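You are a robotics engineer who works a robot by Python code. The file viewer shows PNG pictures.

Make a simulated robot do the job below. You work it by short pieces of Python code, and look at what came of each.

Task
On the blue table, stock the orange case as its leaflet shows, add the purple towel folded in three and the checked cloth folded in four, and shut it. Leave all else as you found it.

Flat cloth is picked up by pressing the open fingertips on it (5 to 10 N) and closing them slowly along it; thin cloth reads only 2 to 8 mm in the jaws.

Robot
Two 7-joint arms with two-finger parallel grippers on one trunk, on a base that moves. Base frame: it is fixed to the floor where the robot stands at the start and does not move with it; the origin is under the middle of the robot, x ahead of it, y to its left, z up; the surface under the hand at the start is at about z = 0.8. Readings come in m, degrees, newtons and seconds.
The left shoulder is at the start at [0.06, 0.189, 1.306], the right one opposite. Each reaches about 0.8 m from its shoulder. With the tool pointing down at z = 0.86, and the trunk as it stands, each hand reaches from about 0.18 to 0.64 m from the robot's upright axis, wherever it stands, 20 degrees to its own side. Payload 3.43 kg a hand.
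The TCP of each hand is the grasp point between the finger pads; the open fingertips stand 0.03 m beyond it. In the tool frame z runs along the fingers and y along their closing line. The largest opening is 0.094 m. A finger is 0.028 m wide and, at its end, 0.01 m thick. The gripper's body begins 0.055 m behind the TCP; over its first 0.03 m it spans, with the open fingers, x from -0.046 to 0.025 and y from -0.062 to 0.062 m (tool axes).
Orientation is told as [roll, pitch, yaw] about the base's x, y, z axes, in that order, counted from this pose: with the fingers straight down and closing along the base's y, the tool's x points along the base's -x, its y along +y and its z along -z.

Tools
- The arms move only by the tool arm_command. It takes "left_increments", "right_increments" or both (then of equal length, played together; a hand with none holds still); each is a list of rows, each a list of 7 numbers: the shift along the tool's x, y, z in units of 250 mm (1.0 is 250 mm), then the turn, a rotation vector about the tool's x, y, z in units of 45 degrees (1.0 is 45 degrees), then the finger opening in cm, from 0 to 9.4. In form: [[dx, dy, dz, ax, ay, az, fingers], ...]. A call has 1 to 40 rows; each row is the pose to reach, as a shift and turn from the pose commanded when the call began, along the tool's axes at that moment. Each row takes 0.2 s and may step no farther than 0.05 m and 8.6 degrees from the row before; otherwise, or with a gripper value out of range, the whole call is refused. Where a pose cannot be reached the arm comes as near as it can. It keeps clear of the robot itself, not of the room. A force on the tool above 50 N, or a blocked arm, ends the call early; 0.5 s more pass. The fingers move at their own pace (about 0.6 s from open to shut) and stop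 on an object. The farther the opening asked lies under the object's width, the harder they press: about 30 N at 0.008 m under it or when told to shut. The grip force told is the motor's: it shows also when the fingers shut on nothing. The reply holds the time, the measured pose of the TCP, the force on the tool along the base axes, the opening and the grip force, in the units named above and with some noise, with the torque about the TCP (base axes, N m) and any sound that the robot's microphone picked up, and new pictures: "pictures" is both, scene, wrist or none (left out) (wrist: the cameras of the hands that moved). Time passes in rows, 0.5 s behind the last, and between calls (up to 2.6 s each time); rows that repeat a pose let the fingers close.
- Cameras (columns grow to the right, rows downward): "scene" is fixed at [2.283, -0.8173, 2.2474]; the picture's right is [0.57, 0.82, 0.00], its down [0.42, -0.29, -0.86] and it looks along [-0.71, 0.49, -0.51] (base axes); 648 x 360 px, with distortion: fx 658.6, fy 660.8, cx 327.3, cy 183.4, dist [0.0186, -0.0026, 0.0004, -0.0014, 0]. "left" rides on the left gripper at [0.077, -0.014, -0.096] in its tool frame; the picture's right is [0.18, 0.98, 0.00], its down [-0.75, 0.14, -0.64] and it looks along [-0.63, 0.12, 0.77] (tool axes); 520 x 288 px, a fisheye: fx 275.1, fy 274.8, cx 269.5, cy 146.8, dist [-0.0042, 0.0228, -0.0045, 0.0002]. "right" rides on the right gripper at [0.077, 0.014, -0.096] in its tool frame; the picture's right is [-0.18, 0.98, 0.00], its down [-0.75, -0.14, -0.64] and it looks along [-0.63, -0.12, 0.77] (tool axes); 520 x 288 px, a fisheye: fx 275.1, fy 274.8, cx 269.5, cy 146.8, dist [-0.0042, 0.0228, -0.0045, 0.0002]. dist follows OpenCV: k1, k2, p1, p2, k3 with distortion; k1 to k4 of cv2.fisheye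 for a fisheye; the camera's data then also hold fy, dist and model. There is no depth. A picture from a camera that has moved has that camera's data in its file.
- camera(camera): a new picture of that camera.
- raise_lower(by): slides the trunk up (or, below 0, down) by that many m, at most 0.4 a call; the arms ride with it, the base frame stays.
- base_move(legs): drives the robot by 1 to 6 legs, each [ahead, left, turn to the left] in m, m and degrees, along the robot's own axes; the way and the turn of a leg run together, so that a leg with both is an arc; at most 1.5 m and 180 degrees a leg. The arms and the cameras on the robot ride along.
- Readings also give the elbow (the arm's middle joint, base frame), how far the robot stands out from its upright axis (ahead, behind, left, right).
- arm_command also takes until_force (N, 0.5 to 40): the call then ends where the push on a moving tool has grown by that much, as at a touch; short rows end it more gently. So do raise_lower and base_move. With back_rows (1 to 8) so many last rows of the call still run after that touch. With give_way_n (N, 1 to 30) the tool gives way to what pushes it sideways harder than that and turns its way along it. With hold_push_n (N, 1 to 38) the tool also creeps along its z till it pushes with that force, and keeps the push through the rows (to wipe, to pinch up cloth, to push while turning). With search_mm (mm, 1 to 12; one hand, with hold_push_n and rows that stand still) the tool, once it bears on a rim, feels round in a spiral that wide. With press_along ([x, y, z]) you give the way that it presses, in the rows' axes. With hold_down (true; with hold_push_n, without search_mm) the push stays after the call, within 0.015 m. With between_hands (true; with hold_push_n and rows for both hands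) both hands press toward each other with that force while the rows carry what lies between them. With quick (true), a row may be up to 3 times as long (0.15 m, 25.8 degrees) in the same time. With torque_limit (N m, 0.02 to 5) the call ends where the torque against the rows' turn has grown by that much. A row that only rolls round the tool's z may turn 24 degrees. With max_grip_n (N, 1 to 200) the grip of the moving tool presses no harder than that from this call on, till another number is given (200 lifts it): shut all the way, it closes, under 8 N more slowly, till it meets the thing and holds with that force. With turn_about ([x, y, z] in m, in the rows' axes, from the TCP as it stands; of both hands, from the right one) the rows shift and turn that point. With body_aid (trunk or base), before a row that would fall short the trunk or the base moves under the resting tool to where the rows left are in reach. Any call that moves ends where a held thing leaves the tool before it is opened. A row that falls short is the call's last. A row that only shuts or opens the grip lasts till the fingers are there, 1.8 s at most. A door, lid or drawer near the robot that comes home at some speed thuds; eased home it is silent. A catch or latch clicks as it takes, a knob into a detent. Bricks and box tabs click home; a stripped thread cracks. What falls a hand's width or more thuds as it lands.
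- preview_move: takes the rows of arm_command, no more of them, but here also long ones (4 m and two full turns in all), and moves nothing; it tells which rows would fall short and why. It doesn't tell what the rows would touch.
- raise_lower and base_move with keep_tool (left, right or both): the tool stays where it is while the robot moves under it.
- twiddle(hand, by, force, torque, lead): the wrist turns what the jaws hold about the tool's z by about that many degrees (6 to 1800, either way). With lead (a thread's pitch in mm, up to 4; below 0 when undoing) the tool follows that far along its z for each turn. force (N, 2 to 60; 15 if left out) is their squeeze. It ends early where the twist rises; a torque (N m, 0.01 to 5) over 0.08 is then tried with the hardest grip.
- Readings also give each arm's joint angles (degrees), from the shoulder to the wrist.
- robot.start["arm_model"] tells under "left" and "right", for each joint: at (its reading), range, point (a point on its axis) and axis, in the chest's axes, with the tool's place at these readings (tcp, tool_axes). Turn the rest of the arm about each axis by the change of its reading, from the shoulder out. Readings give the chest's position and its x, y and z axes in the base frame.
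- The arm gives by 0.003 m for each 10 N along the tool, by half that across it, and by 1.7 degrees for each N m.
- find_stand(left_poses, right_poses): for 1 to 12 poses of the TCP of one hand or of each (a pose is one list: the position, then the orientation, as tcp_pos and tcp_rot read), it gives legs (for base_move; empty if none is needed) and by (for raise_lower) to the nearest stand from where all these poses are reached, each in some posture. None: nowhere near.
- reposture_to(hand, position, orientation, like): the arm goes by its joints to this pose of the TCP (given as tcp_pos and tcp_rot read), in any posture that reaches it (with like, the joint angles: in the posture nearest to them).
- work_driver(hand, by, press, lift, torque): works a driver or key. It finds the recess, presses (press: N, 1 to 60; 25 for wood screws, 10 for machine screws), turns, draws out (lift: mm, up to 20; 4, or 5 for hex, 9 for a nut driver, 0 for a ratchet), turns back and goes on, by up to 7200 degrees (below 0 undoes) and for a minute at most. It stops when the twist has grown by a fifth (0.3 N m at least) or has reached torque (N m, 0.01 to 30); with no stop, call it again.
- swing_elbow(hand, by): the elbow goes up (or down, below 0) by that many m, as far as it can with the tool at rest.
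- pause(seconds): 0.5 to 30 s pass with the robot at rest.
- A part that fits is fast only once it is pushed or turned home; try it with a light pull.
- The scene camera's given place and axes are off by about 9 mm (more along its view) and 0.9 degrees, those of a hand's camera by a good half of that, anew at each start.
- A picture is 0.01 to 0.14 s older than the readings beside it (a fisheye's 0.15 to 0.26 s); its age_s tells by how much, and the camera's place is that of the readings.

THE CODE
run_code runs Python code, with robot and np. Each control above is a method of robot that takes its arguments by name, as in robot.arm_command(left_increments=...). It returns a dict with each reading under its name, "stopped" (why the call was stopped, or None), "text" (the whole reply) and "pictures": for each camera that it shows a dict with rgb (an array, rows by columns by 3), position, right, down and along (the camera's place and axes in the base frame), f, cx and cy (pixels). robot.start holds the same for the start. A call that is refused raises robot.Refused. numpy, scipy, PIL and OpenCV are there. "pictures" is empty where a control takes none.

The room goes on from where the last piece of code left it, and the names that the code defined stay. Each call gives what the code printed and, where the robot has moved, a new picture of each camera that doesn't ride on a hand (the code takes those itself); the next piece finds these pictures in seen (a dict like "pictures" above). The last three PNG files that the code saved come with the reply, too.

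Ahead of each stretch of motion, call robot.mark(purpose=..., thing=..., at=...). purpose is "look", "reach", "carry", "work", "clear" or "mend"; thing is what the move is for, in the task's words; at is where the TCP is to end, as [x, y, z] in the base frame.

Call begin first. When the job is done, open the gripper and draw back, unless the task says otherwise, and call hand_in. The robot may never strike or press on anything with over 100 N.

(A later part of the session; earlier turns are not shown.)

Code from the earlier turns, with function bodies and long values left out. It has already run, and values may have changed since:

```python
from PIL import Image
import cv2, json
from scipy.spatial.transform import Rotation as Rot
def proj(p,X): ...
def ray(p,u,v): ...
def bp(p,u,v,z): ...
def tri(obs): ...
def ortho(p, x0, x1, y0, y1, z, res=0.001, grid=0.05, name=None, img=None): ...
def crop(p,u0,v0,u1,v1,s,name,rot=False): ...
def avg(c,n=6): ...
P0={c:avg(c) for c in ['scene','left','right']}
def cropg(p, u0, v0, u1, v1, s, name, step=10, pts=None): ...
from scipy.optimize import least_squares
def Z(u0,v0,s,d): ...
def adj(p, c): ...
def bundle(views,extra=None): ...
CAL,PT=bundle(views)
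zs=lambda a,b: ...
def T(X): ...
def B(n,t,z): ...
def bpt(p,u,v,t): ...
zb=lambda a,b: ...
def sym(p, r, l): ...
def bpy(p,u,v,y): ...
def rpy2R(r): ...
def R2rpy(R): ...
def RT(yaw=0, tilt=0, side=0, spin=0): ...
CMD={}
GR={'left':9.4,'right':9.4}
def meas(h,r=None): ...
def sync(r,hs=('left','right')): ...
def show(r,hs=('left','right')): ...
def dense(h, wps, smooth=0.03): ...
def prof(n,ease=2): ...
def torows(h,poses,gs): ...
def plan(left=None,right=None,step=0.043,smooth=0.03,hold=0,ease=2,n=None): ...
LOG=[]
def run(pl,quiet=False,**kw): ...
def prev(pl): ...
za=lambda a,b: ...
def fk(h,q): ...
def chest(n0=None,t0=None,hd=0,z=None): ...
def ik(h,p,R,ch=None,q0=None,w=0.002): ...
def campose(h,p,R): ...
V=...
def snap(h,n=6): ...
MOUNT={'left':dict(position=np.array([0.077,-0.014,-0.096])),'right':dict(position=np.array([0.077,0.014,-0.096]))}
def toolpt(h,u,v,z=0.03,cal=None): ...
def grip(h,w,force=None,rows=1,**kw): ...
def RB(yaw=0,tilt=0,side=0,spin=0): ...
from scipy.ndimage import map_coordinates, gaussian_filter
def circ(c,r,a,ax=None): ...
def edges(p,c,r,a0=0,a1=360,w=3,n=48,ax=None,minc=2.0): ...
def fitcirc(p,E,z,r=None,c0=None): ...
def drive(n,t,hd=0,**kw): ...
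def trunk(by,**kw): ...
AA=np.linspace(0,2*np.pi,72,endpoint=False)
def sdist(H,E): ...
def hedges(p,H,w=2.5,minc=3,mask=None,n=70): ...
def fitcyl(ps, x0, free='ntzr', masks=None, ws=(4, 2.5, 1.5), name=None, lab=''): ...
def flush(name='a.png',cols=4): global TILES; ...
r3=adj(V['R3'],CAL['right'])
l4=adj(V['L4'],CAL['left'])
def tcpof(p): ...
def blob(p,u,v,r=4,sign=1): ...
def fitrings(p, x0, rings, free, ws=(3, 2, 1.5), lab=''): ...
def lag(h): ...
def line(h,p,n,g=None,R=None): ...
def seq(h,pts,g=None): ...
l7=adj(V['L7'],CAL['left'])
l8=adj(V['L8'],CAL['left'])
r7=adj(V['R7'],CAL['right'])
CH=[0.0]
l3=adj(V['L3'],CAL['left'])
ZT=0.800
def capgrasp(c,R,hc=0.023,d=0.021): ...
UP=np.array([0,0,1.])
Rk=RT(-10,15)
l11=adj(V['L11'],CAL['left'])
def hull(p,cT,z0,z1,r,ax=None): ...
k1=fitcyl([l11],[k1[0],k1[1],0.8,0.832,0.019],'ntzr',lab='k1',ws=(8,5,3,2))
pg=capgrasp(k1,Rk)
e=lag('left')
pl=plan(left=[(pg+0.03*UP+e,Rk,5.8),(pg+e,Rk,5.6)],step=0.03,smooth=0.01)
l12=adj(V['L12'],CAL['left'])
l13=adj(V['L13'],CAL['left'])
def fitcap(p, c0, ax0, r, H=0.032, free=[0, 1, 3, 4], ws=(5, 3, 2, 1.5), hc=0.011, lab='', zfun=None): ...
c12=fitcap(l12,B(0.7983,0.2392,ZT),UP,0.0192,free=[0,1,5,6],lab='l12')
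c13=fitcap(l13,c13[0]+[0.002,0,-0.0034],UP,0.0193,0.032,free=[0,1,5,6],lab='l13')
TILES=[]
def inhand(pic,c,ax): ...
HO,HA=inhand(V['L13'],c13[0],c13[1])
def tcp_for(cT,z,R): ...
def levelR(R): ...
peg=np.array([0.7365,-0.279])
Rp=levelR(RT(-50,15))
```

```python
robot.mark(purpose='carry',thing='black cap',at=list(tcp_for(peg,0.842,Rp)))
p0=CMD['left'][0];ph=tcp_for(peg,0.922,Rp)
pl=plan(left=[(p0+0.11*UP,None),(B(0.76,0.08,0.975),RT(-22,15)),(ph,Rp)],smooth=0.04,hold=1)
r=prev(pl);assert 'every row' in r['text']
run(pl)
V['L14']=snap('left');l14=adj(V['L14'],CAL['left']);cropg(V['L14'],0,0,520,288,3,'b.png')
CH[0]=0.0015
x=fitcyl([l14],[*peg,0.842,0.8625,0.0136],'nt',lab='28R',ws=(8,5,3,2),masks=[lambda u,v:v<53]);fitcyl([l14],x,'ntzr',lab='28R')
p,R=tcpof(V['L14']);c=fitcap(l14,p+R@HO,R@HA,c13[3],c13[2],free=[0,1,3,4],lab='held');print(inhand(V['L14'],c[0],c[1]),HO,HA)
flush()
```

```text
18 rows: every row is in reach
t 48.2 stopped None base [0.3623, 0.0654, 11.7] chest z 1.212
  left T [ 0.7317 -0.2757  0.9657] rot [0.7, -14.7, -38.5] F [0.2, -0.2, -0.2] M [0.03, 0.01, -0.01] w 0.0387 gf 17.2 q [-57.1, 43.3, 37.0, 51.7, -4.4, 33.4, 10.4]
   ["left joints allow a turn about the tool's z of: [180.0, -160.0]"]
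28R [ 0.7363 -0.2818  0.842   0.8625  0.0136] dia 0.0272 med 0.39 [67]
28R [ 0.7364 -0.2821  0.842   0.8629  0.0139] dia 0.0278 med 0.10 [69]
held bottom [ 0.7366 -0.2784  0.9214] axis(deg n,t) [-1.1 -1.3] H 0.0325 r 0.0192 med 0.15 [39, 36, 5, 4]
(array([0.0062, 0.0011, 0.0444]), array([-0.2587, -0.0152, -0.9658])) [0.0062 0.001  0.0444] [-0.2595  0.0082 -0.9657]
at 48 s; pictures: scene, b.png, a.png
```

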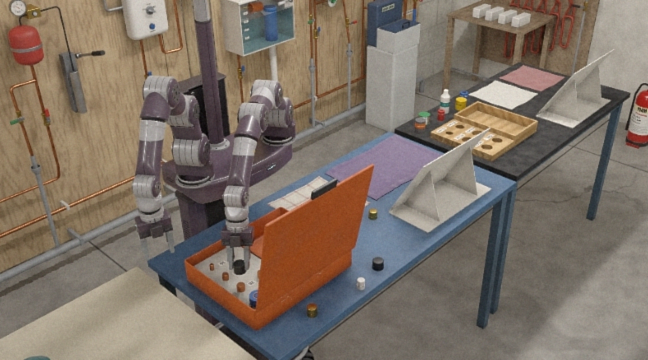

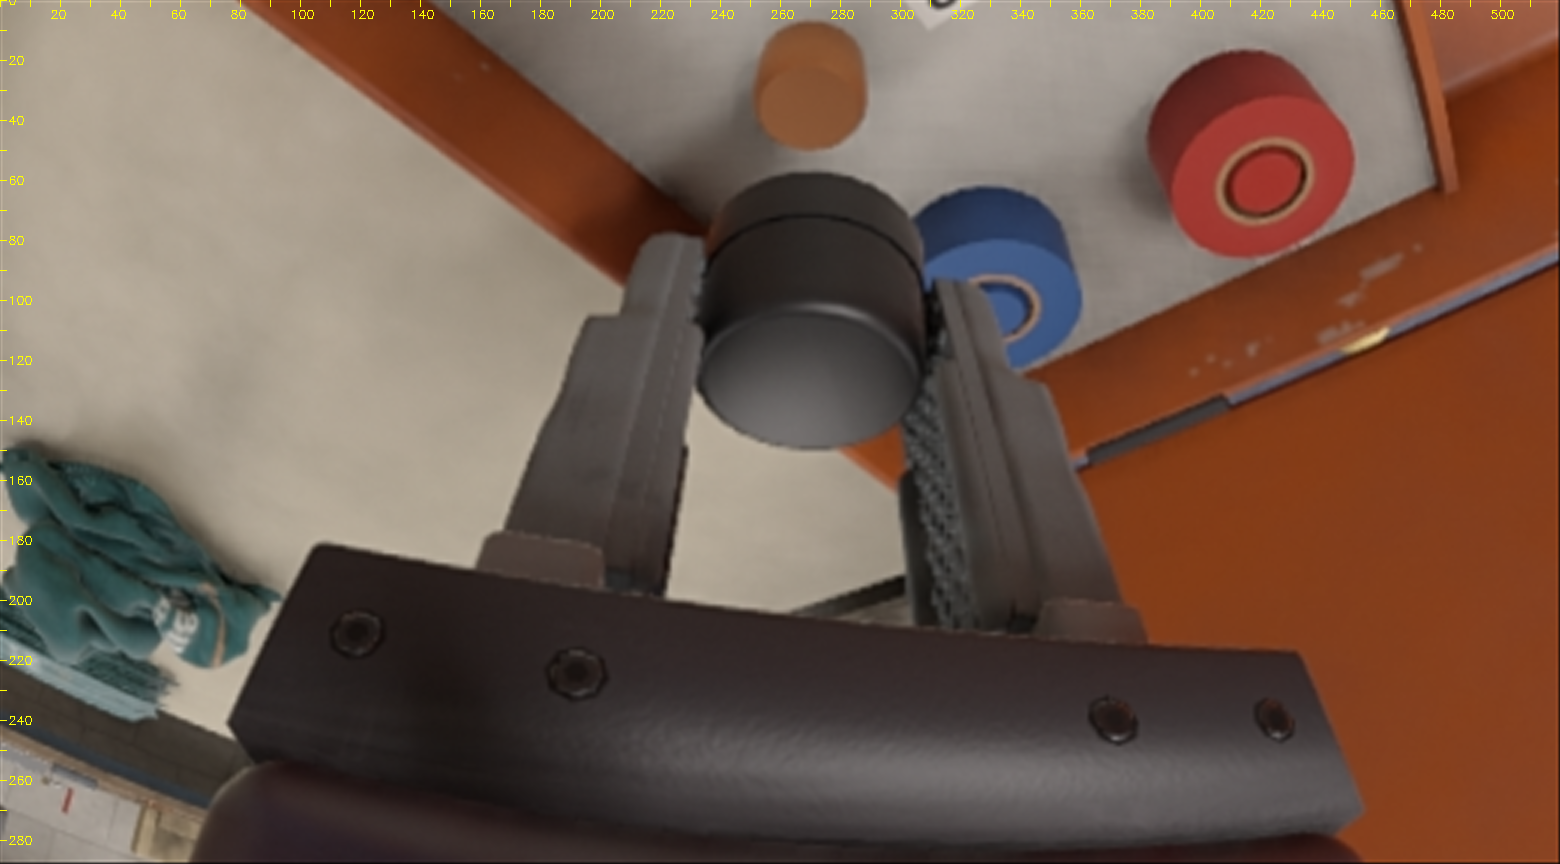

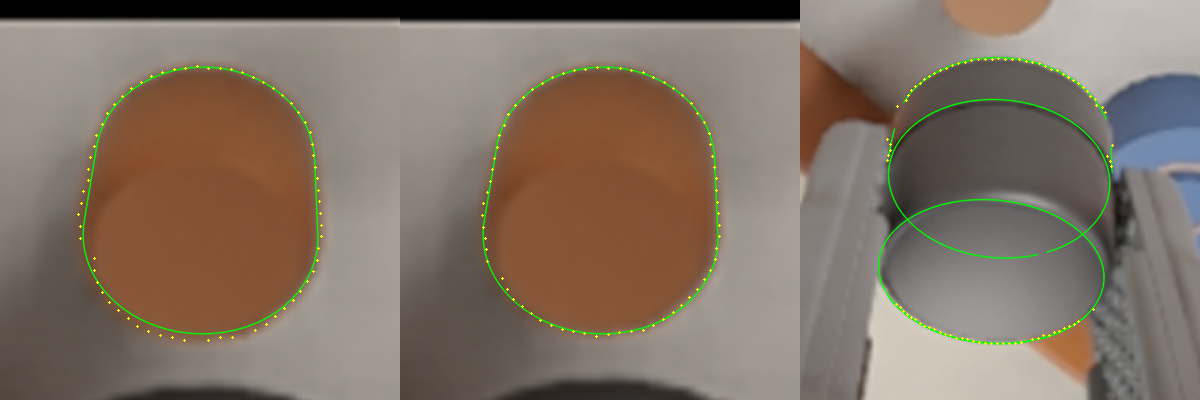

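```python
def capnow(h='left'):
    p,R=meas(h);return T(p+R@HO)
def down_to(h,peg,z_fast=0.870,z_end=0.836,force=8):
    c=capnow(h);d=B(peg[0]-c[0],peg[1]-c[1],0);p0=CMD[h][0]
    pl=plan(**{h:[(p0+d+UP*(z_fast-c[2])*0.5,None),(p0+d+UP*(z_fast-c[2]),None)]},step=0.025,smooth=0.008)
    run(pl,quiet=True);c=capnow(h);print('above',c,'peg',peg)
    d=B(peg[0]-c[0],peg[1]-c[1],0);p0=CMD[h][0]
    if np.linalg.norm(d)<0.0004:d*=0
    zs_=np.arange(c[2]-0.003,z_end,-0.004)
    r=run(seq(h,[p0+d+UP*(z-c[2]) for z in zs_]),until_force=force);print('cap',capnow(h));return r
robot.mark(purpose='work',thing='black cap',at=list(tcp_for([0.7364,-0.2821],0.842,Rp)))
r=down_to('left',[0.7364,-0.2821])
V['L15']=snap('left');cropg(V['L15'],100,0,520,220,3,'b.png');
```

```text
above [ 0.7366 -0.2815  0.8698] peg [0.7364, -0.2821]
t 50.7 stopped stopped in row 4 (left hand): the force on the tool changed by as much as was asked; the commanded pose now lies on the row's line, as far along as the tool got base [0.3623, 0.0653, 11.7] chest z 1.2119
  left T [ 0.7325 -0.2802  0.9108] rot [0.7, -14.7, -38.6] F [0.3, -0.1, -0.1] M [0.01, 0.04, -0.02] w 0.039 gf 17.8 q [-57.3, 52.2, 36.3, 47.1, -5.0, 29.9, 11.2]
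   ["left joints allow a turn about the tool's z of: [180.0, -160.0]", "stopped in row 4 (left hand): the force on the tool changed by as much as was asked; the commanded pose now lies on the row's line, as far along as the tool got"]
cap [ 0.7371 -0.2833  0.8663]
at 51 s; pictures: scene, b.png
```

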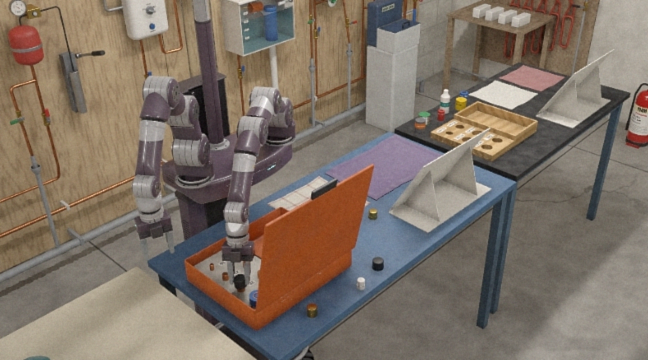

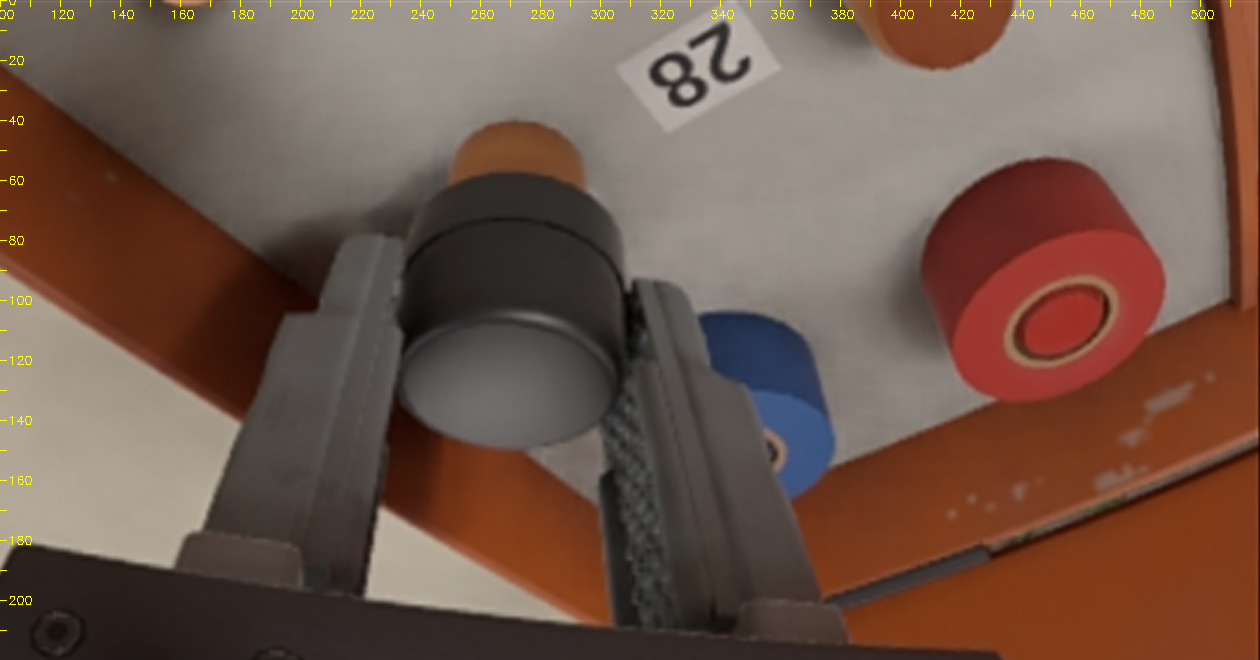

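```python
V['L15']=snap('left');l15=adj(V['L15'],CAL['left'])
CH[0]=0.0015
x=fitcyl([l15],[0.7364,-0.2821,0.842,0.8629,0.0139],'nt',lab='28R',ws=(6,4,2),masks=[lambda u,v:v<57])
fitcyl([l14,l15],x,'ntbzr',lab='28R two',masks=[None,lambda u,v:v<57])
CH[0]=0
fitcyl([l14,l15],[0.819,-0.1925,0.842,0.866,0.0273],'ntbzr',lab='red two',ws=(6,4,2))
fitcyl([l14],[0.819,-0.1925,0.842,0.866,0.0273],'nt',lab='red 14',ws=(6,4,2));fitcyl([l15],[0.819,-0.1925,0.842,0.866,0.0273],'nt',lab='red 15',ws=(6,4,2))
p,R=tcpof(V['L15']);c=fitcap(l15,p+R@HO,R@HA,c13[3],c13[2],free=[0,1,3,4],lab='held');print(inhand(V['L15'],c[0],c[1]),HO,HA)
flush()
```

```text
28R [ 0.736  -0.2819  0.842   0.8629  0.0139] dia 0.0278 med 0.13 [26]
28R two [ 0.7378 -0.2834  0.8386  0.8598  0.0142] dia 0.0283 med 0.19 [69, 26]
red two [ 0.8193 -0.1929  0.8444  0.8707  0.0268] dia 0.0535 med 0.27 [63, 70]
red 14 [ 0.8218 -0.193   0.842   0.866   0.0273] dia 0.0546 med 0.29 [68]
red 15 [ 0.8219 -0.1922  0.842   0.866   0.0273] dia 0.0546 med 0.15 [46]
held bottom [ 0.7366 -0.282   0.8663] axis(deg n,t) [ 2.3 -3.9] H 0.0325 r 0.0192 med 0.13 [38, 37, 3, 6]
(array([0.0071, 0.0011, 0.0442]), array([-0.3278,  0.0011, -0.9447])) [0.0062 0.001  0.0444] [-0.2595  0.0082 -0.9657]
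at 51 s; pictures: a.png
```

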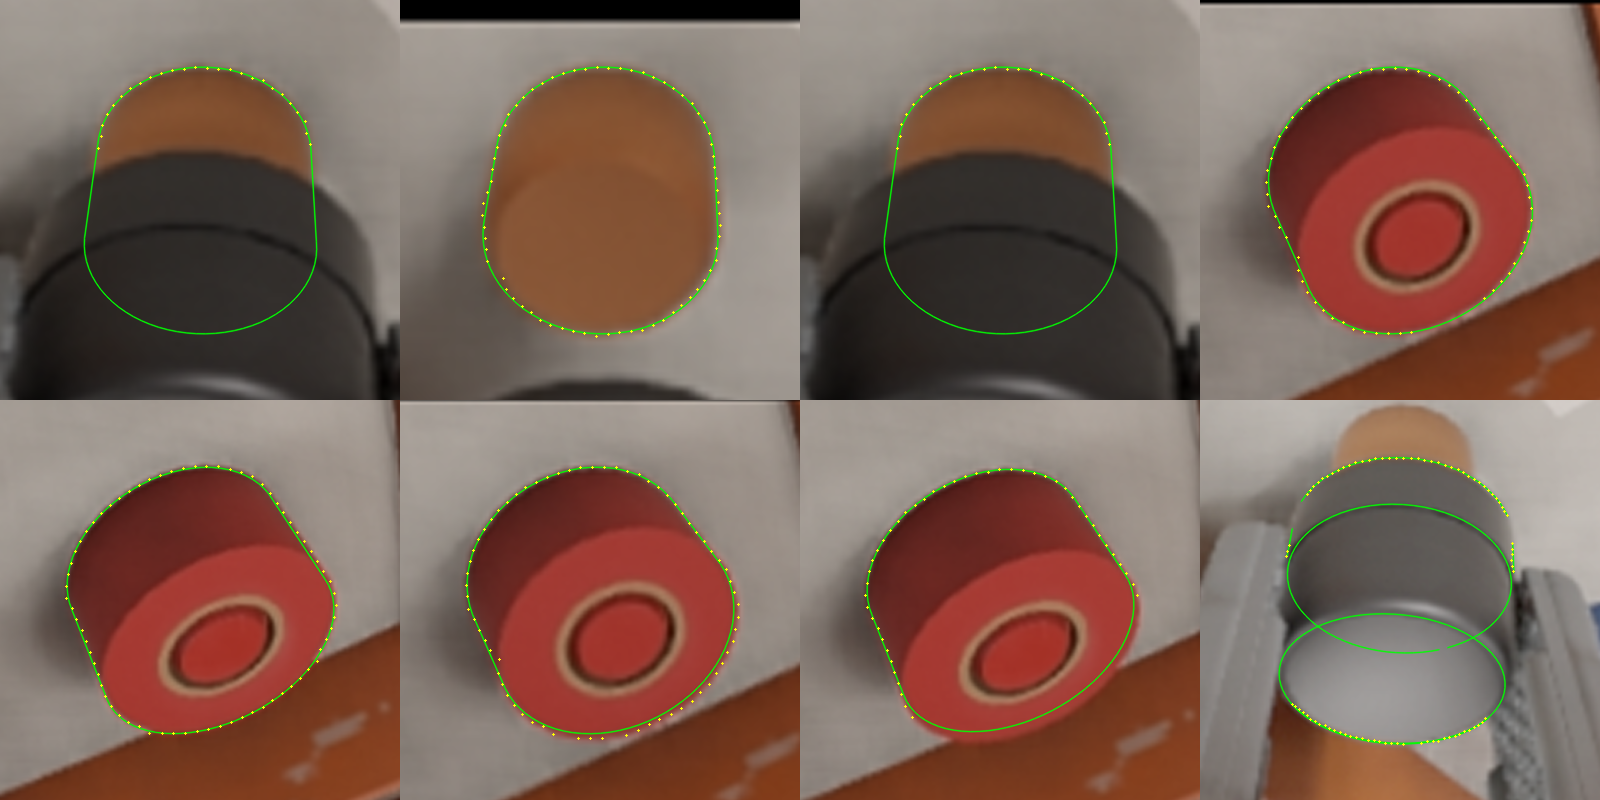

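```python
HO,HA=inhand(V['L15'],c[0],c[1])
def search(h,force,mm=3,rows=10,**kw):
    R=CMD[h][1]
    r=run({h:([CMD[h]]*rows,[GR[h]]*rows)},hold_push_n=force,search_mm=mm,press_along=[float(a) for a in R.T@-UP],**kw)
    print('cap',capnow(h));return r
Rn=levelR(CMD['left'][1]);print(R2rpy(Rn))
pn=tcp_for([0.7358,-0.2817],0.8635,Rn)
run(line('left',pn,2,R=Rn),max_grip_n=30);print(capnow())
r=search('left',22)
V['L16']=snap('left');cropg(V['L16'],100,0,520,220,3,'b.png');
```

```text
[  0.0659 -19.1371 -38.4153]
t 51.5 stopped None base [0.3623, 0.0653, 11.7] chest z 1.212
  left T [ 0.7291 -0.276   0.9083] rot [0.0, -19.3, -38.3] F [-0.7, -0.2, 0.5] M [0.01, 0.08, -0.02] w 0.0387 gf 29.3 q [-57.3, 47.9, 41.2, 50.6, -6.5, 21.1, 13.0]
   ["left joints allow a turn about the tool's z of: [180.0, -160.0]"]
[ 0.735  -0.2814  0.8643]
t 61.5 stopped stopped in row 10 (left hand): it sank and bears again, or is held from two sides; the commanded pose is now the measured one base [0.3623, 0.0654, 11.7] chest z 1.2117
  left T [ 0.7295 -0.2724  0.8885] rot [0.0, -20.0, -38.2] F [-3.0, -0.7, 1.1] M [0.01, 0.11, -0.01] w 0.0387 gf 30.0 q [-57.1, 50.3, 41.6, 50.1, -7.5, 18.3, 13.9]
   ["left joints allow a turn about the tool's z of: [190.0, -160.0]", 'the left tool went since the first touch: [0.0, 0.0037, -0.0004]', 'stopped in row 10 (left hand): it sank and bears again, or is held from two sides; the commanded pose is now the measured one']
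cap [ 0.7358 -0.2782  0.8446]
at 61 s; pictures: scene, b.png
```

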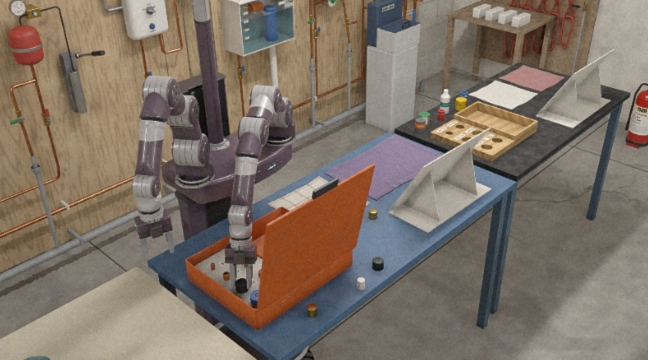

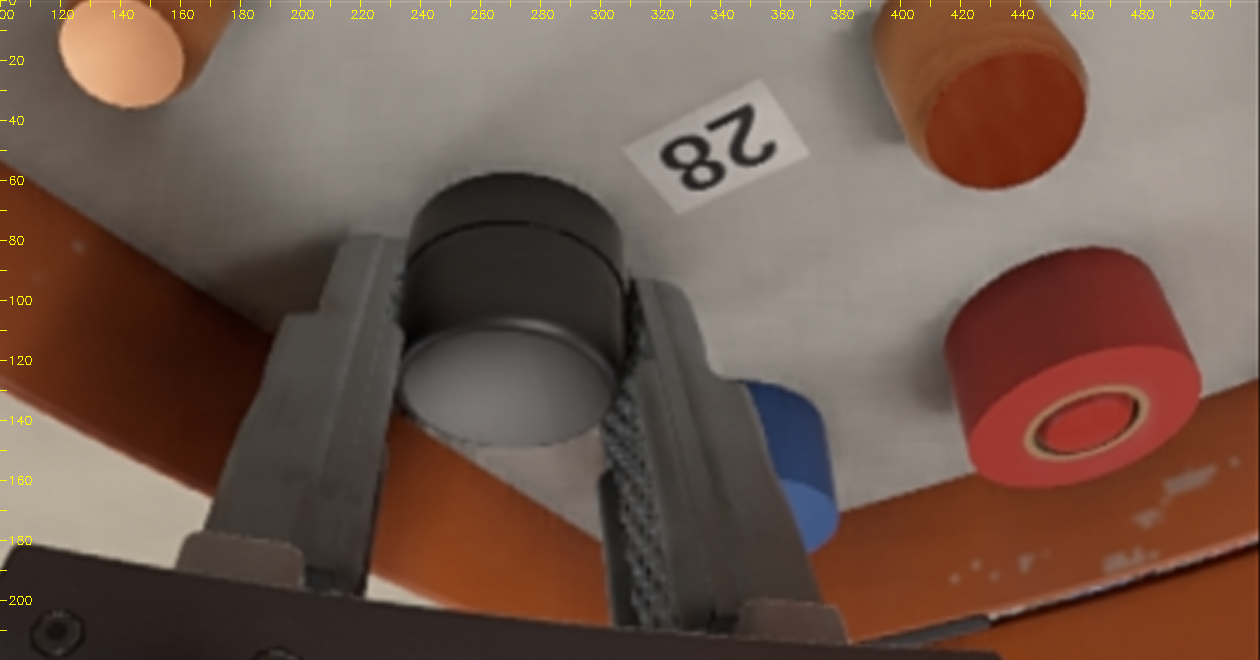

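```python
print(LOG[-1]['text'])
V['L16']=snap('left');l16=adj(V['L16'],CAL['left'])
p,R=tcpof(V['L16']);c=fitcap(l16,p+R@HO,R@HA,c13[3],c13[2],free=[0,1,3,4],lab='held');print(inhand(V['L16'],c[0],c[1]),HO,HA)
c=fitcap(l16,c[0],c[1],c13[3],c13[2],free=[0,1,2,3,4],lab='held z')
CH[0]=0
fitcyl([l16],[0.8219,-0.1922,0.842,0.868,0.0273],'nt',lab='red 16',ws=(6,4,2));fitcyl([l15],[0.8219,-0.1922,0.842,0.868,0.0273],'nt',lab='red 15',ws=(6,4,2))
CH[0]=0.002
fitcyl([l16],[0.7365,-0.1935,0.842,0.863,0.014],'nt',lab='28L 16',ws=(8,6,4,2))
for q,pts in [(l15,[(615,68),(738,-5),(781,68),(668,132)]),(l16,[(623,146),(762,79),(809,156),(679,215)])]:
    print([T(bp(q,100+a/3,b/3,0.842))[:2] for a,b in pts])
flush()
S16=snap('scene');d=np.abs(S16['rgb'].astype(int)-V['S3']['rgb'].astype(int)).sum(2)
Image.fromarray(np.clip(d*3,0,255).astype(np.uint8)[150:360,150:430]).resize((1120,840)).save('b.png')
```

```text
t: 61.5
left_tcp_pos: [0.7695, -0.1196, 0.8885]
left_tcp_rot: [0.0, -20.0, -38.2]
left_contact_force: [-3.0, -0.7, 1.1]
left_mean force: [-0.88, -0.56, 6.82]
left_torque: [0.01, 0.11, -0.01]
left_grip_width: 0.0387
left_grasp_force: 30.0
left_joint angles: [-57.1, 50.3, 41.6, 50.1, -7.5, 18.3, 13.9]
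left_elbow: [0.577, 0.064, 1.274]
right_tcp_pos: [0.7031, -0.3457, 1.0782]
right_tcp_rot: [0.3, -0.3, -8.6]
right_contact_force: [-0.3, 0.3, 0.0]
right_mean force: [0.01, 0.17, -0.16]
right_torque: [-0.04, -0.04, 0.0]
right_grip_width: 0.0629
right_grasp_force: 0.0
right_joint angles: [56.0, 12.4, 21.0, 109.9, 0.6, 36.5, -36.2]
right_elbow: [0.5649, -0.2121, 1.4809]
left joints allow a turn about the tool's z of: [190.0, -160.0]
the left tool went since the first touch: [0.0, 0.0037, -0.0004]
trunk travel left (down, up): [-0.785, 0.205]
robot x, y, heading: [0.3623, 0.0654, 11.7]
stands out: [0.4, 0.25, 0.28, 0.53]
chest position: [0.3613, 0.0634, 1.2117]
chest axes: [[0.9792, 0.203, -0.0003], [-0.203, 0.9792, 0.0021], [0.0007, -0.002, 1.0]]
stopped in row 10 (left hand): it sank and bears again, or is held from two sides; the commanded pose is now the measured one
held bottom [ 0.7359 -0.278   0.8449] axis(deg n,t) [-0.3  0.4] H 0.0325 r 0.0192 med 0.12 [40, 23, 6, 5]
(array([0.007 , 0.001 , 0.0442]), array([-0.3325,  0.0014, -0.9431])) [0.0071 0.0011 0.0442] [-0.3278  0.0011 -0.9447]
held z bottom [ 0.7357 -0.2778  0.845 ] axis(deg n,t) [-0.   0.2] H 0.0325 r 0.0192 med 0.11 [40, 23, 6, 5]
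red 16 [ 0.8239 -0.1898  0.842   0.868   0.0273] dia 0.0546 med 0.61 [65]
red 15 [ 0.822  -0.1921  0.842   0.868   0.0273] dia 0.0546 med 0.30 [68]
28L 16 [ 0.7391 -0.1899  0.842   0.863   0.014 ] dia 0.0280 med 0.43 [33]
[array([ 0.7272, -0.2507]), array([ 0.7273, -0.2231]), array([ 0.7455, -0.224 ]), array([ 0.7458, -0.2506])]
[array([ 0.7281, -0.2481]), array([ 0.7287, -0.2216]), array([ 0.7476, -0.222 ]), array([ 0.7476, -0.2488])]
at 61 s; pictures: a.png, b.png
```

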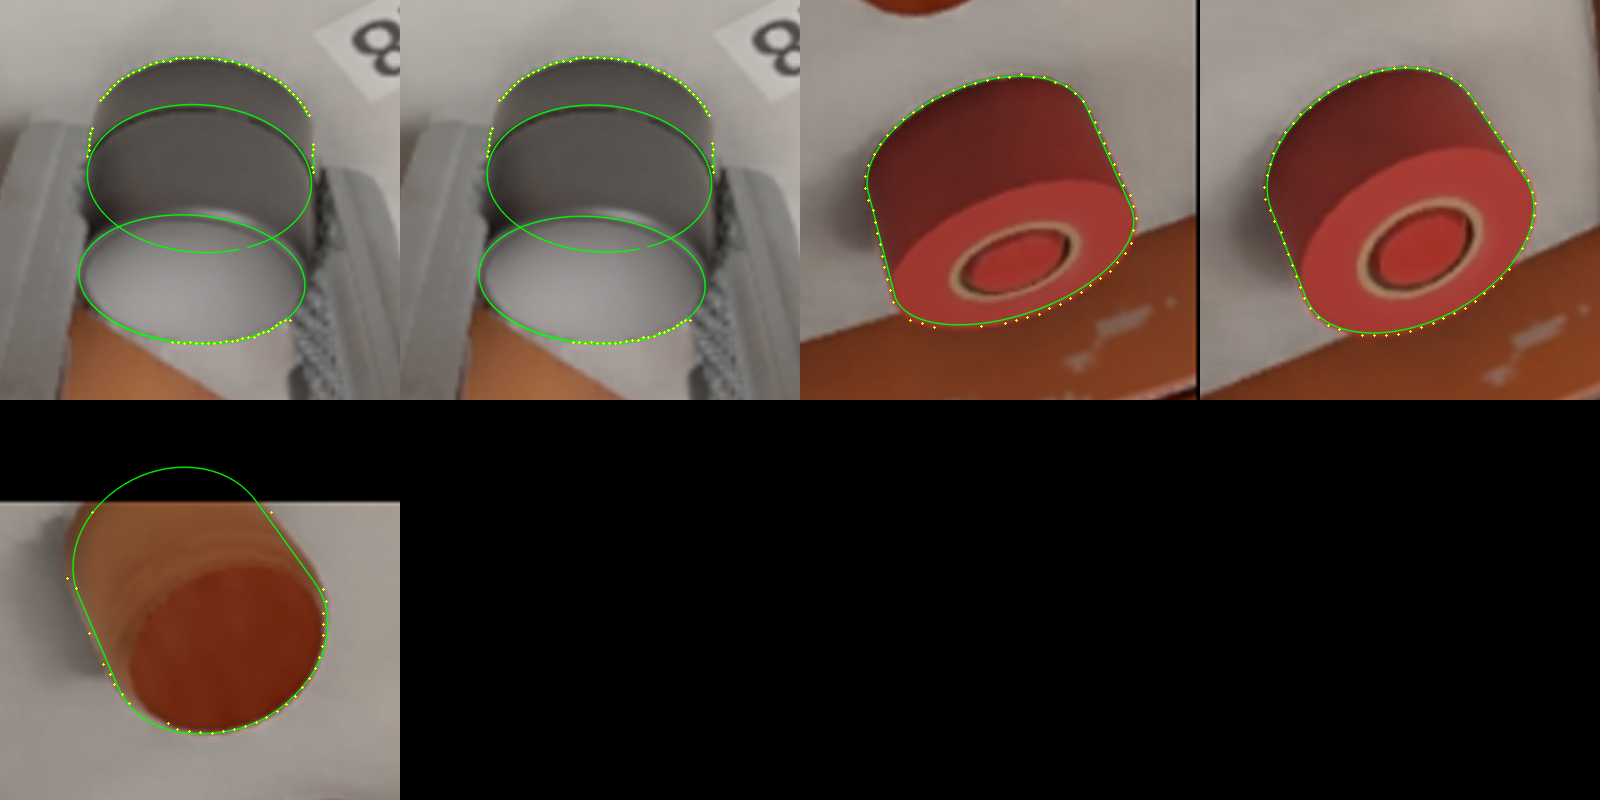

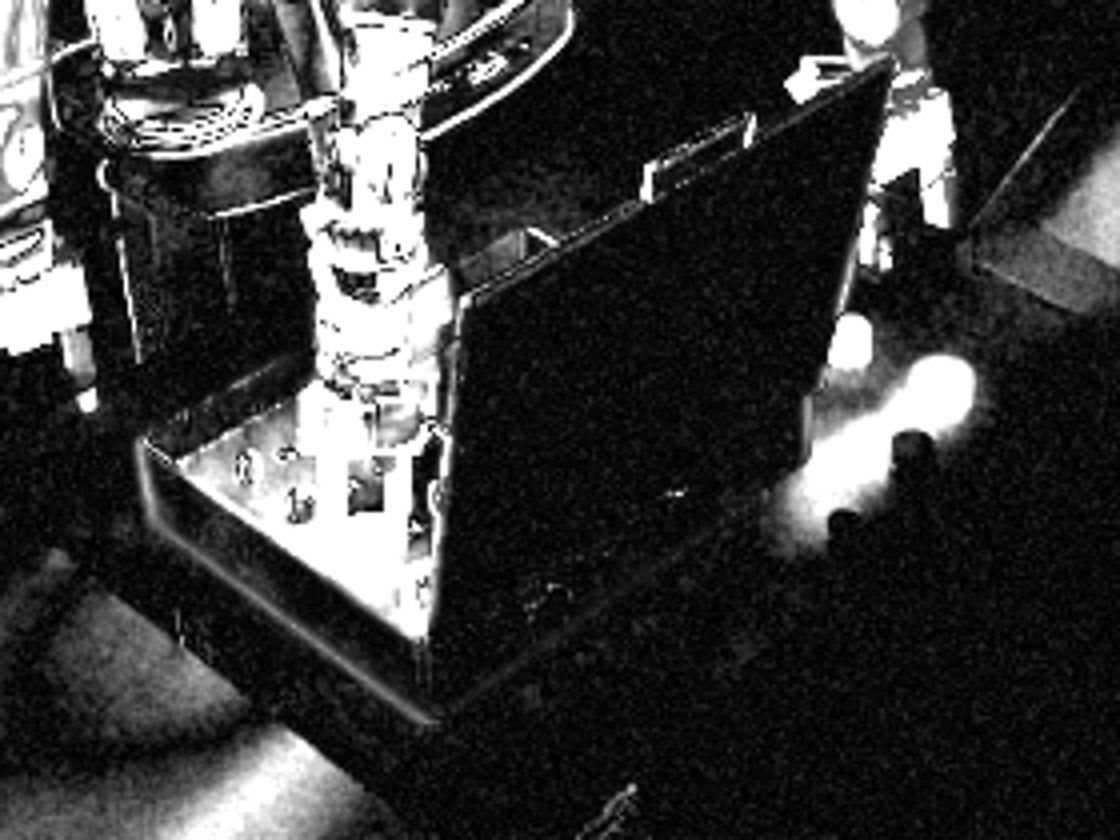

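```python
p0=CMD['left'][0]
r=run(seq('left',[p0-UP*d for d in np.arange(0.002,0.0161,0.002)]),until_force=30);print(capnow())
V['L17']=snap('left');l17=adj(V['L17'],CAL['left'])
p,R=tcpof(V['L17']);c=fitcap(l17,p+R@HO,R@HA,c13[3],c13[2],free=[0,1,2,3,4],lab='held');print(inhand(V['L17'],c[0],c[1]),HO,HA)
cropg(V['L17'],100,0,520,220,3,'b.png');TILES=[]
```

```text
t 63.8 stopped stopped in row 8 (left hand): the force on the tool changed by as much as was asked; the commanded pose now lies on the row's line, as far along as the tool got base [0.3624, 0.0652, 11.7] chest z 1.2116
  left T [ 0.7304 -0.2732  0.887 ] rot [0.0, -19.9, -38.1] F [-1.6, -1.0, -0.5] M [0.05, 0.1, 0.0] w 0.039 gf 29.9 q [-57.0, 50.8, 41.2, 49.8, -7.6, 18.4, 14.0]
   ["left joints allow a turn about the tool's z of: [190.0, -160.0]", "stopped in row 8 (left hand): the force on the tool changed by as much as was asked; the commanded pose now lies on the row's line, as far along as the tool got"]
[ 0.7366 -0.279   0.843 ]
held bottom [ 0.7357 -0.2781  0.8451] axis(deg n,t) [-0.1 -0. ] H 0.0325 r 0.0192 med 0.10 [40, 29, 5, 2]
(array([0.0073, 0.0007, 0.0421]), array([-0.3406,  0.    , -0.9402])) [0.0071 0.0011 0.0442] [-0.3278  0.0011 -0.9447]
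at 64 s; pictures: scene, b.png
```

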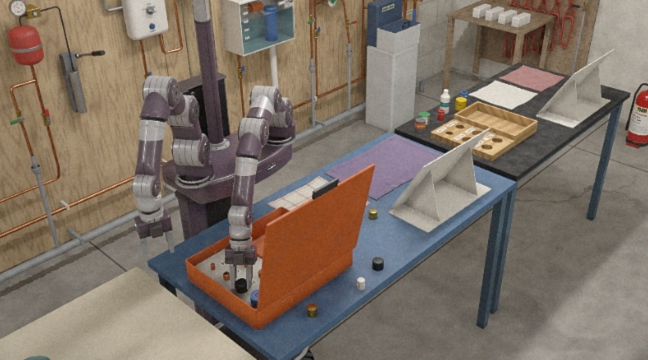

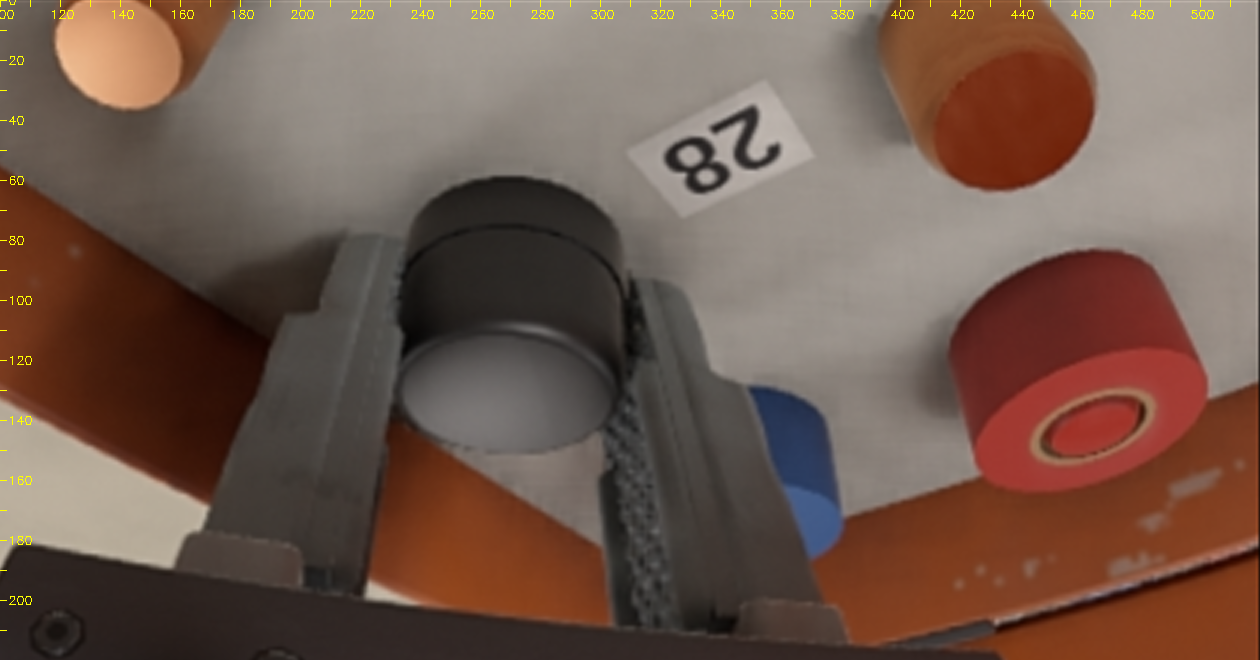

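```python
HO,HA=inhand(V['L17'],c[0],c[1])
p0=CMD['left'][0]
r=run(seq('left',[p0+UP*d for d in [0.0015,0.003,0.004,0.004,0.004]]),until_force=4);print(capnow());print(r.get('left_mean force'))
V['L18']=snap('left');l18=adj(V['L18'],CAL['left'])
p,R=tcpof(V['L18']);c=fitcap(l18,p+R@HO,R@HA,c13[3],c13[2],free=[0,1,2,3,4],lab='held');print(inhand(V['L18'],c[0],c[1]),HO,HA)
cropg(V['L18'],100,0,520,220,3,'b.png');TILES=[]
```

```text
t 65.0 stopped None base [0.3623, 0.0654, 11.7] chest z 1.212
  left T [ 0.7303 -0.2728  0.8911] rot [0.0, -20.0, -38.1] F [-0.1, -0.4, -0.1] M [0.05, 0.1, -0.01] w 0.039 gf 30.0 q [-57.1, 50.0, 41.5, 50.3, -7.7, 18.4, 14.2]
   ["left joints allow a turn about the tool's z of: [190.0, -160.0]"]
[ 0.7357 -0.2781  0.8491]
[-0.27, -0.42, -0.26]
held bottom [ 0.7362 -0.2776  0.8488] axis(deg n,t) [-1.2 -0.6] H 0.0325 r 0.0192 med 0.17 [40, 34, 6, 2]
(array([0.0072, 0.001 , 0.0422]), array([-0.3379, -0.0214, -0.9409])) [0.0073 0.0007 0.0421] [-0.3406  0.     -0.9402]
at 65 s; pictures: scene, b.png
```

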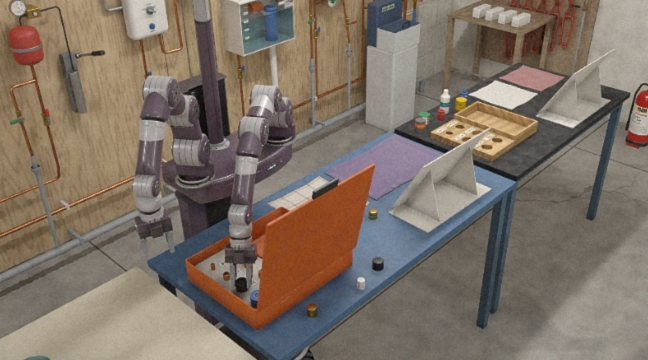

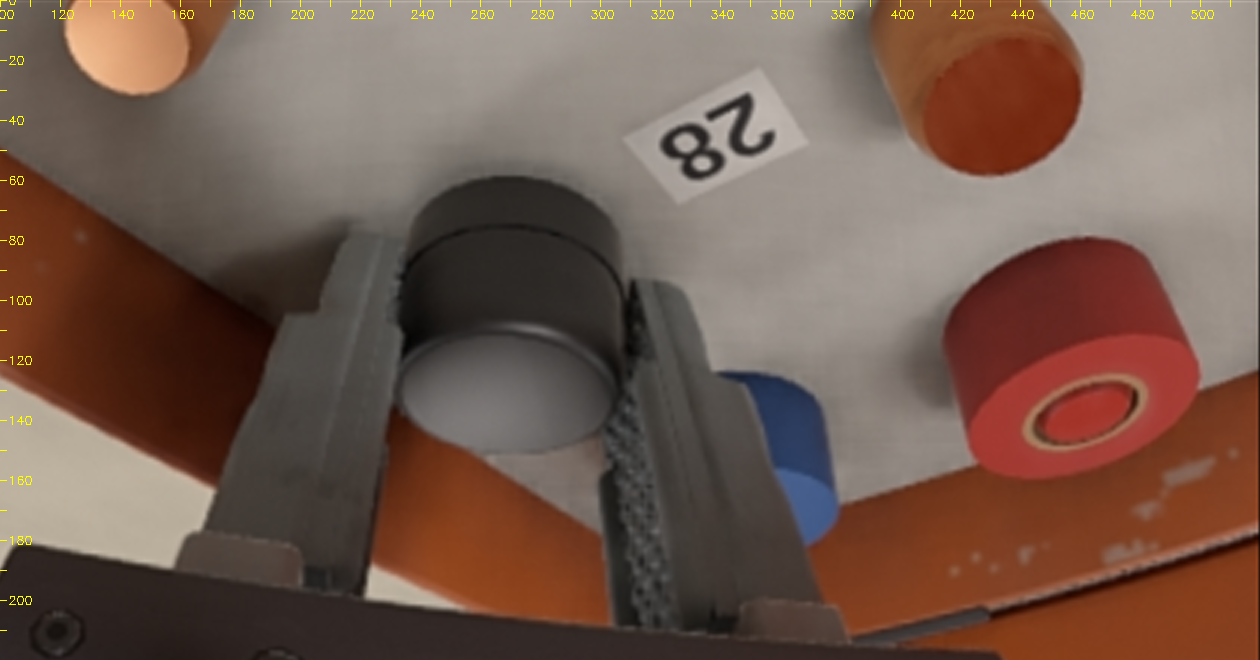

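```python
S18=adj(snap('scene',12),CAL['scene'])
def handpts(p,R):
    P=[(0,0,0),(0,0,0.03),(0.077,0.014,-0.096),(0,0,-0.135),(0,0,-0.205)]+[(x,y,z) for x in(-0.046,0.025) for y in(-0.062,0.062) for z in(-0.055,-0.085)]
    return np.array([p+R@np.array(a) for a in P])
im1=cropg(S18,125,150,195,265,9,None,pts=proj(S18,handpts(*meas('right'))))
S0=adj(P0['scene'],CAL['scene'])
im2=cropg(S0,135,25,205,140,9,None,pts=proj(S0,handpts(*meas('right',robot.start))))
Image.fromarray((255*(np.hstack([im1,im2])/255.)**0.7).astype(np.uint8)).save('a.png')
m=adj(MOUNT['left'],CAL['left'])
for a in [(316,544),(1303,651),(228,722),(1365,810),(265,762),(1300,830)]: print(a,bp(m,a[0]/3,a[1]/3,-0.055),bp(m,a[0]/3,a[1]/3,-0.07))
```

```text
(316, 544) [ 0.0237 -0.0461 -0.055 ] [ 0.0428 -0.0343 -0.07  ]
(1303, 651) [ 0.0242  0.0477 -0.055 ] [ 0.0431  0.0256 -0.07  ]
(228, 722) [-0.0175 -0.0719 -0.055 ] [ 0.0165 -0.0508 -0.07  ]
(1365, 810) [-0.018   0.0962 -0.055 ] [ 0.0162  0.0566 -0.07  ]
(265, 762) [-0.0276 -0.0699 -0.055 ] [ 0.0101 -0.0495 -0.07  ]
(1300, 830) [-0.0231  0.0852 -0.055 ] [ 0.0129  0.0496 -0.07  ]
at 65 s; pictures: a.png
```

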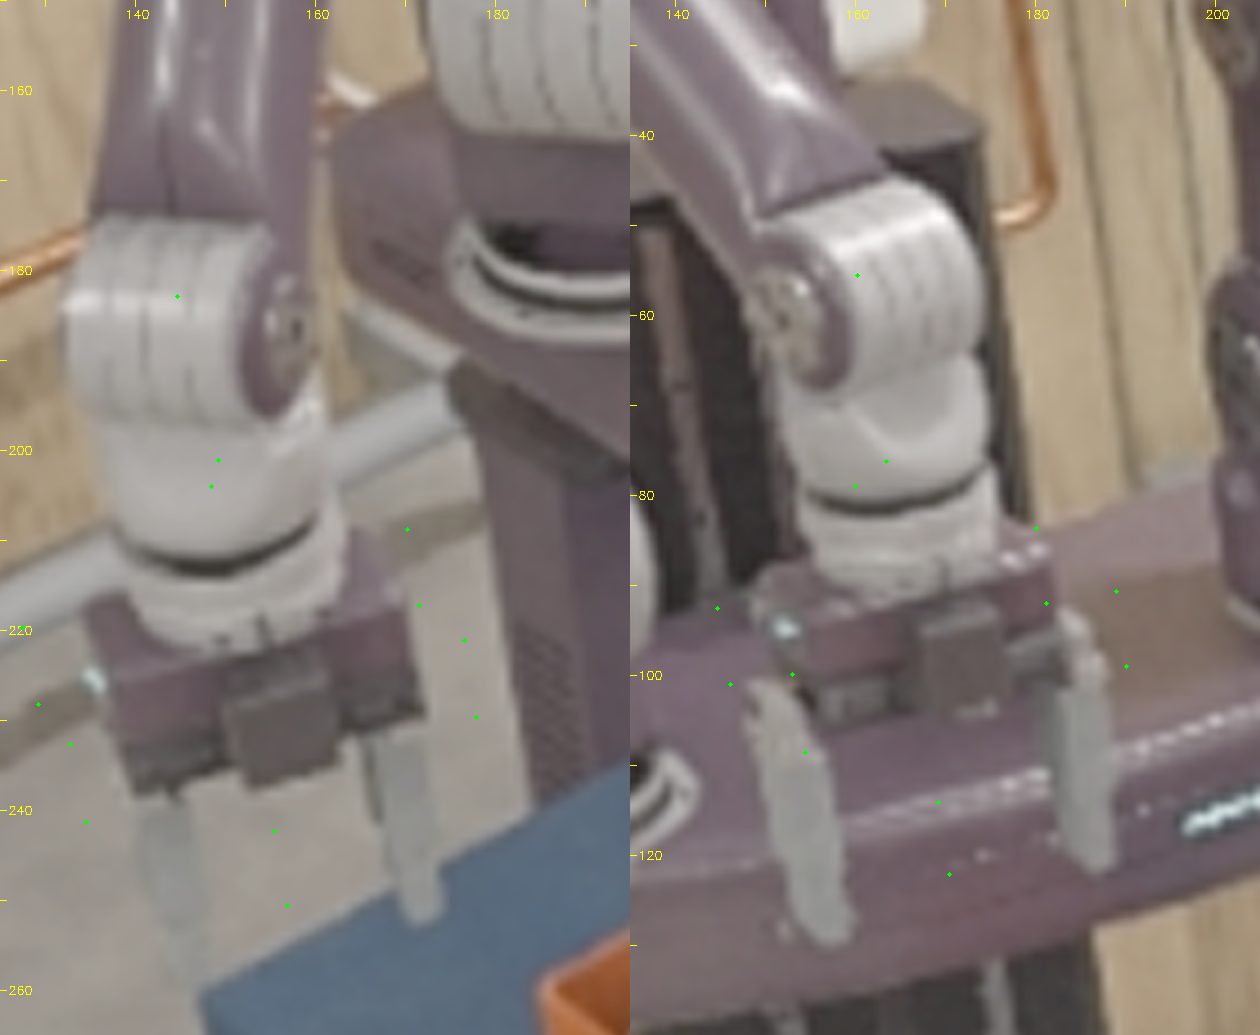

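```python
t3=lambda a,b:(a/3,b/3)
for nm,obs in dict(lidBL=[(l3,*t3(292,168)),(l4,*t3(108,155)),(l8,*t3(1410,488))],
    lidBR=[(l8,*t3(181,307)),(r7,*t3(793,508))],
    rimBL=[(l3,*t3(280,143)),(l4,*t3(97,122)),(l8,*t3(1418,466)),(l11,*t3(305,505))],
    hingeL=[(l8,*t3(1245,450)),(r7,*t3(1458,394)),(r3,*t3(1497,290)),(l3,*t3(70,149))],
    hingeR=[(l8,*t3(425,325)),(l14,*t3(1158,431)),(l15,100+(908/3),577/3)],
    divTop=[(l8,*t3(876,170)),(r7,*t3(1212,378))]).items():
    X,e=tri(obs);print(nm,T(X),e)
# lid side edges from single views on their t planes
for q,a,t in [(l8,(0,620),-0.336),(l8,(1530,860),0.098),(l7,(866,620),0.098),(r7,(793,615),-0.336)]:
    print(T(bpt(q,*t3(*a),t)))
cropg(S18,240,150,400,320,7,'a.png');
```

```text
lidBL [0.8836 0.1007 0.8856] [array([ 0.2, -1.3]), array([-0.5,  1.9]), array([ 0.1, -0. ])]
lidBR [ 0.8844 -0.3429  0.8887] [array([-0.3,  0.6]), array([ 0. , -0.5])]
rimBL [0.875  0.0976 0.8852] [array([-0.5, -2.1]), array([-2.4, -0.5]), array([-0.4,  1.3]), array([ 2.4, -0.4])]
hingeL [0.8834 0.0089 0.8841] [array([-2.6,  1.1]), array([ 0.8, -0.4]), array([ 0.6, -2. ]), array([-0.1,  1.5])]
hingeR [ 0.8806 -0.254   0.8879] [array([-2.1,  0.7]), array([ 0.8, -1.3]), array([ 0.5, -0.3])]
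divTop [ 0.8156 -0.151   0.9124] [array([-20.7,   9.9]), array([ 9.2, -8. ])]
[ 0.8997 -0.336   1.003 ]
[0.9119 0.098  1.0311]
[0.9006 0.098  0.9576]
[ 0.8545 -0.336   0.9747]
at 65 s; pictures: a.png
```

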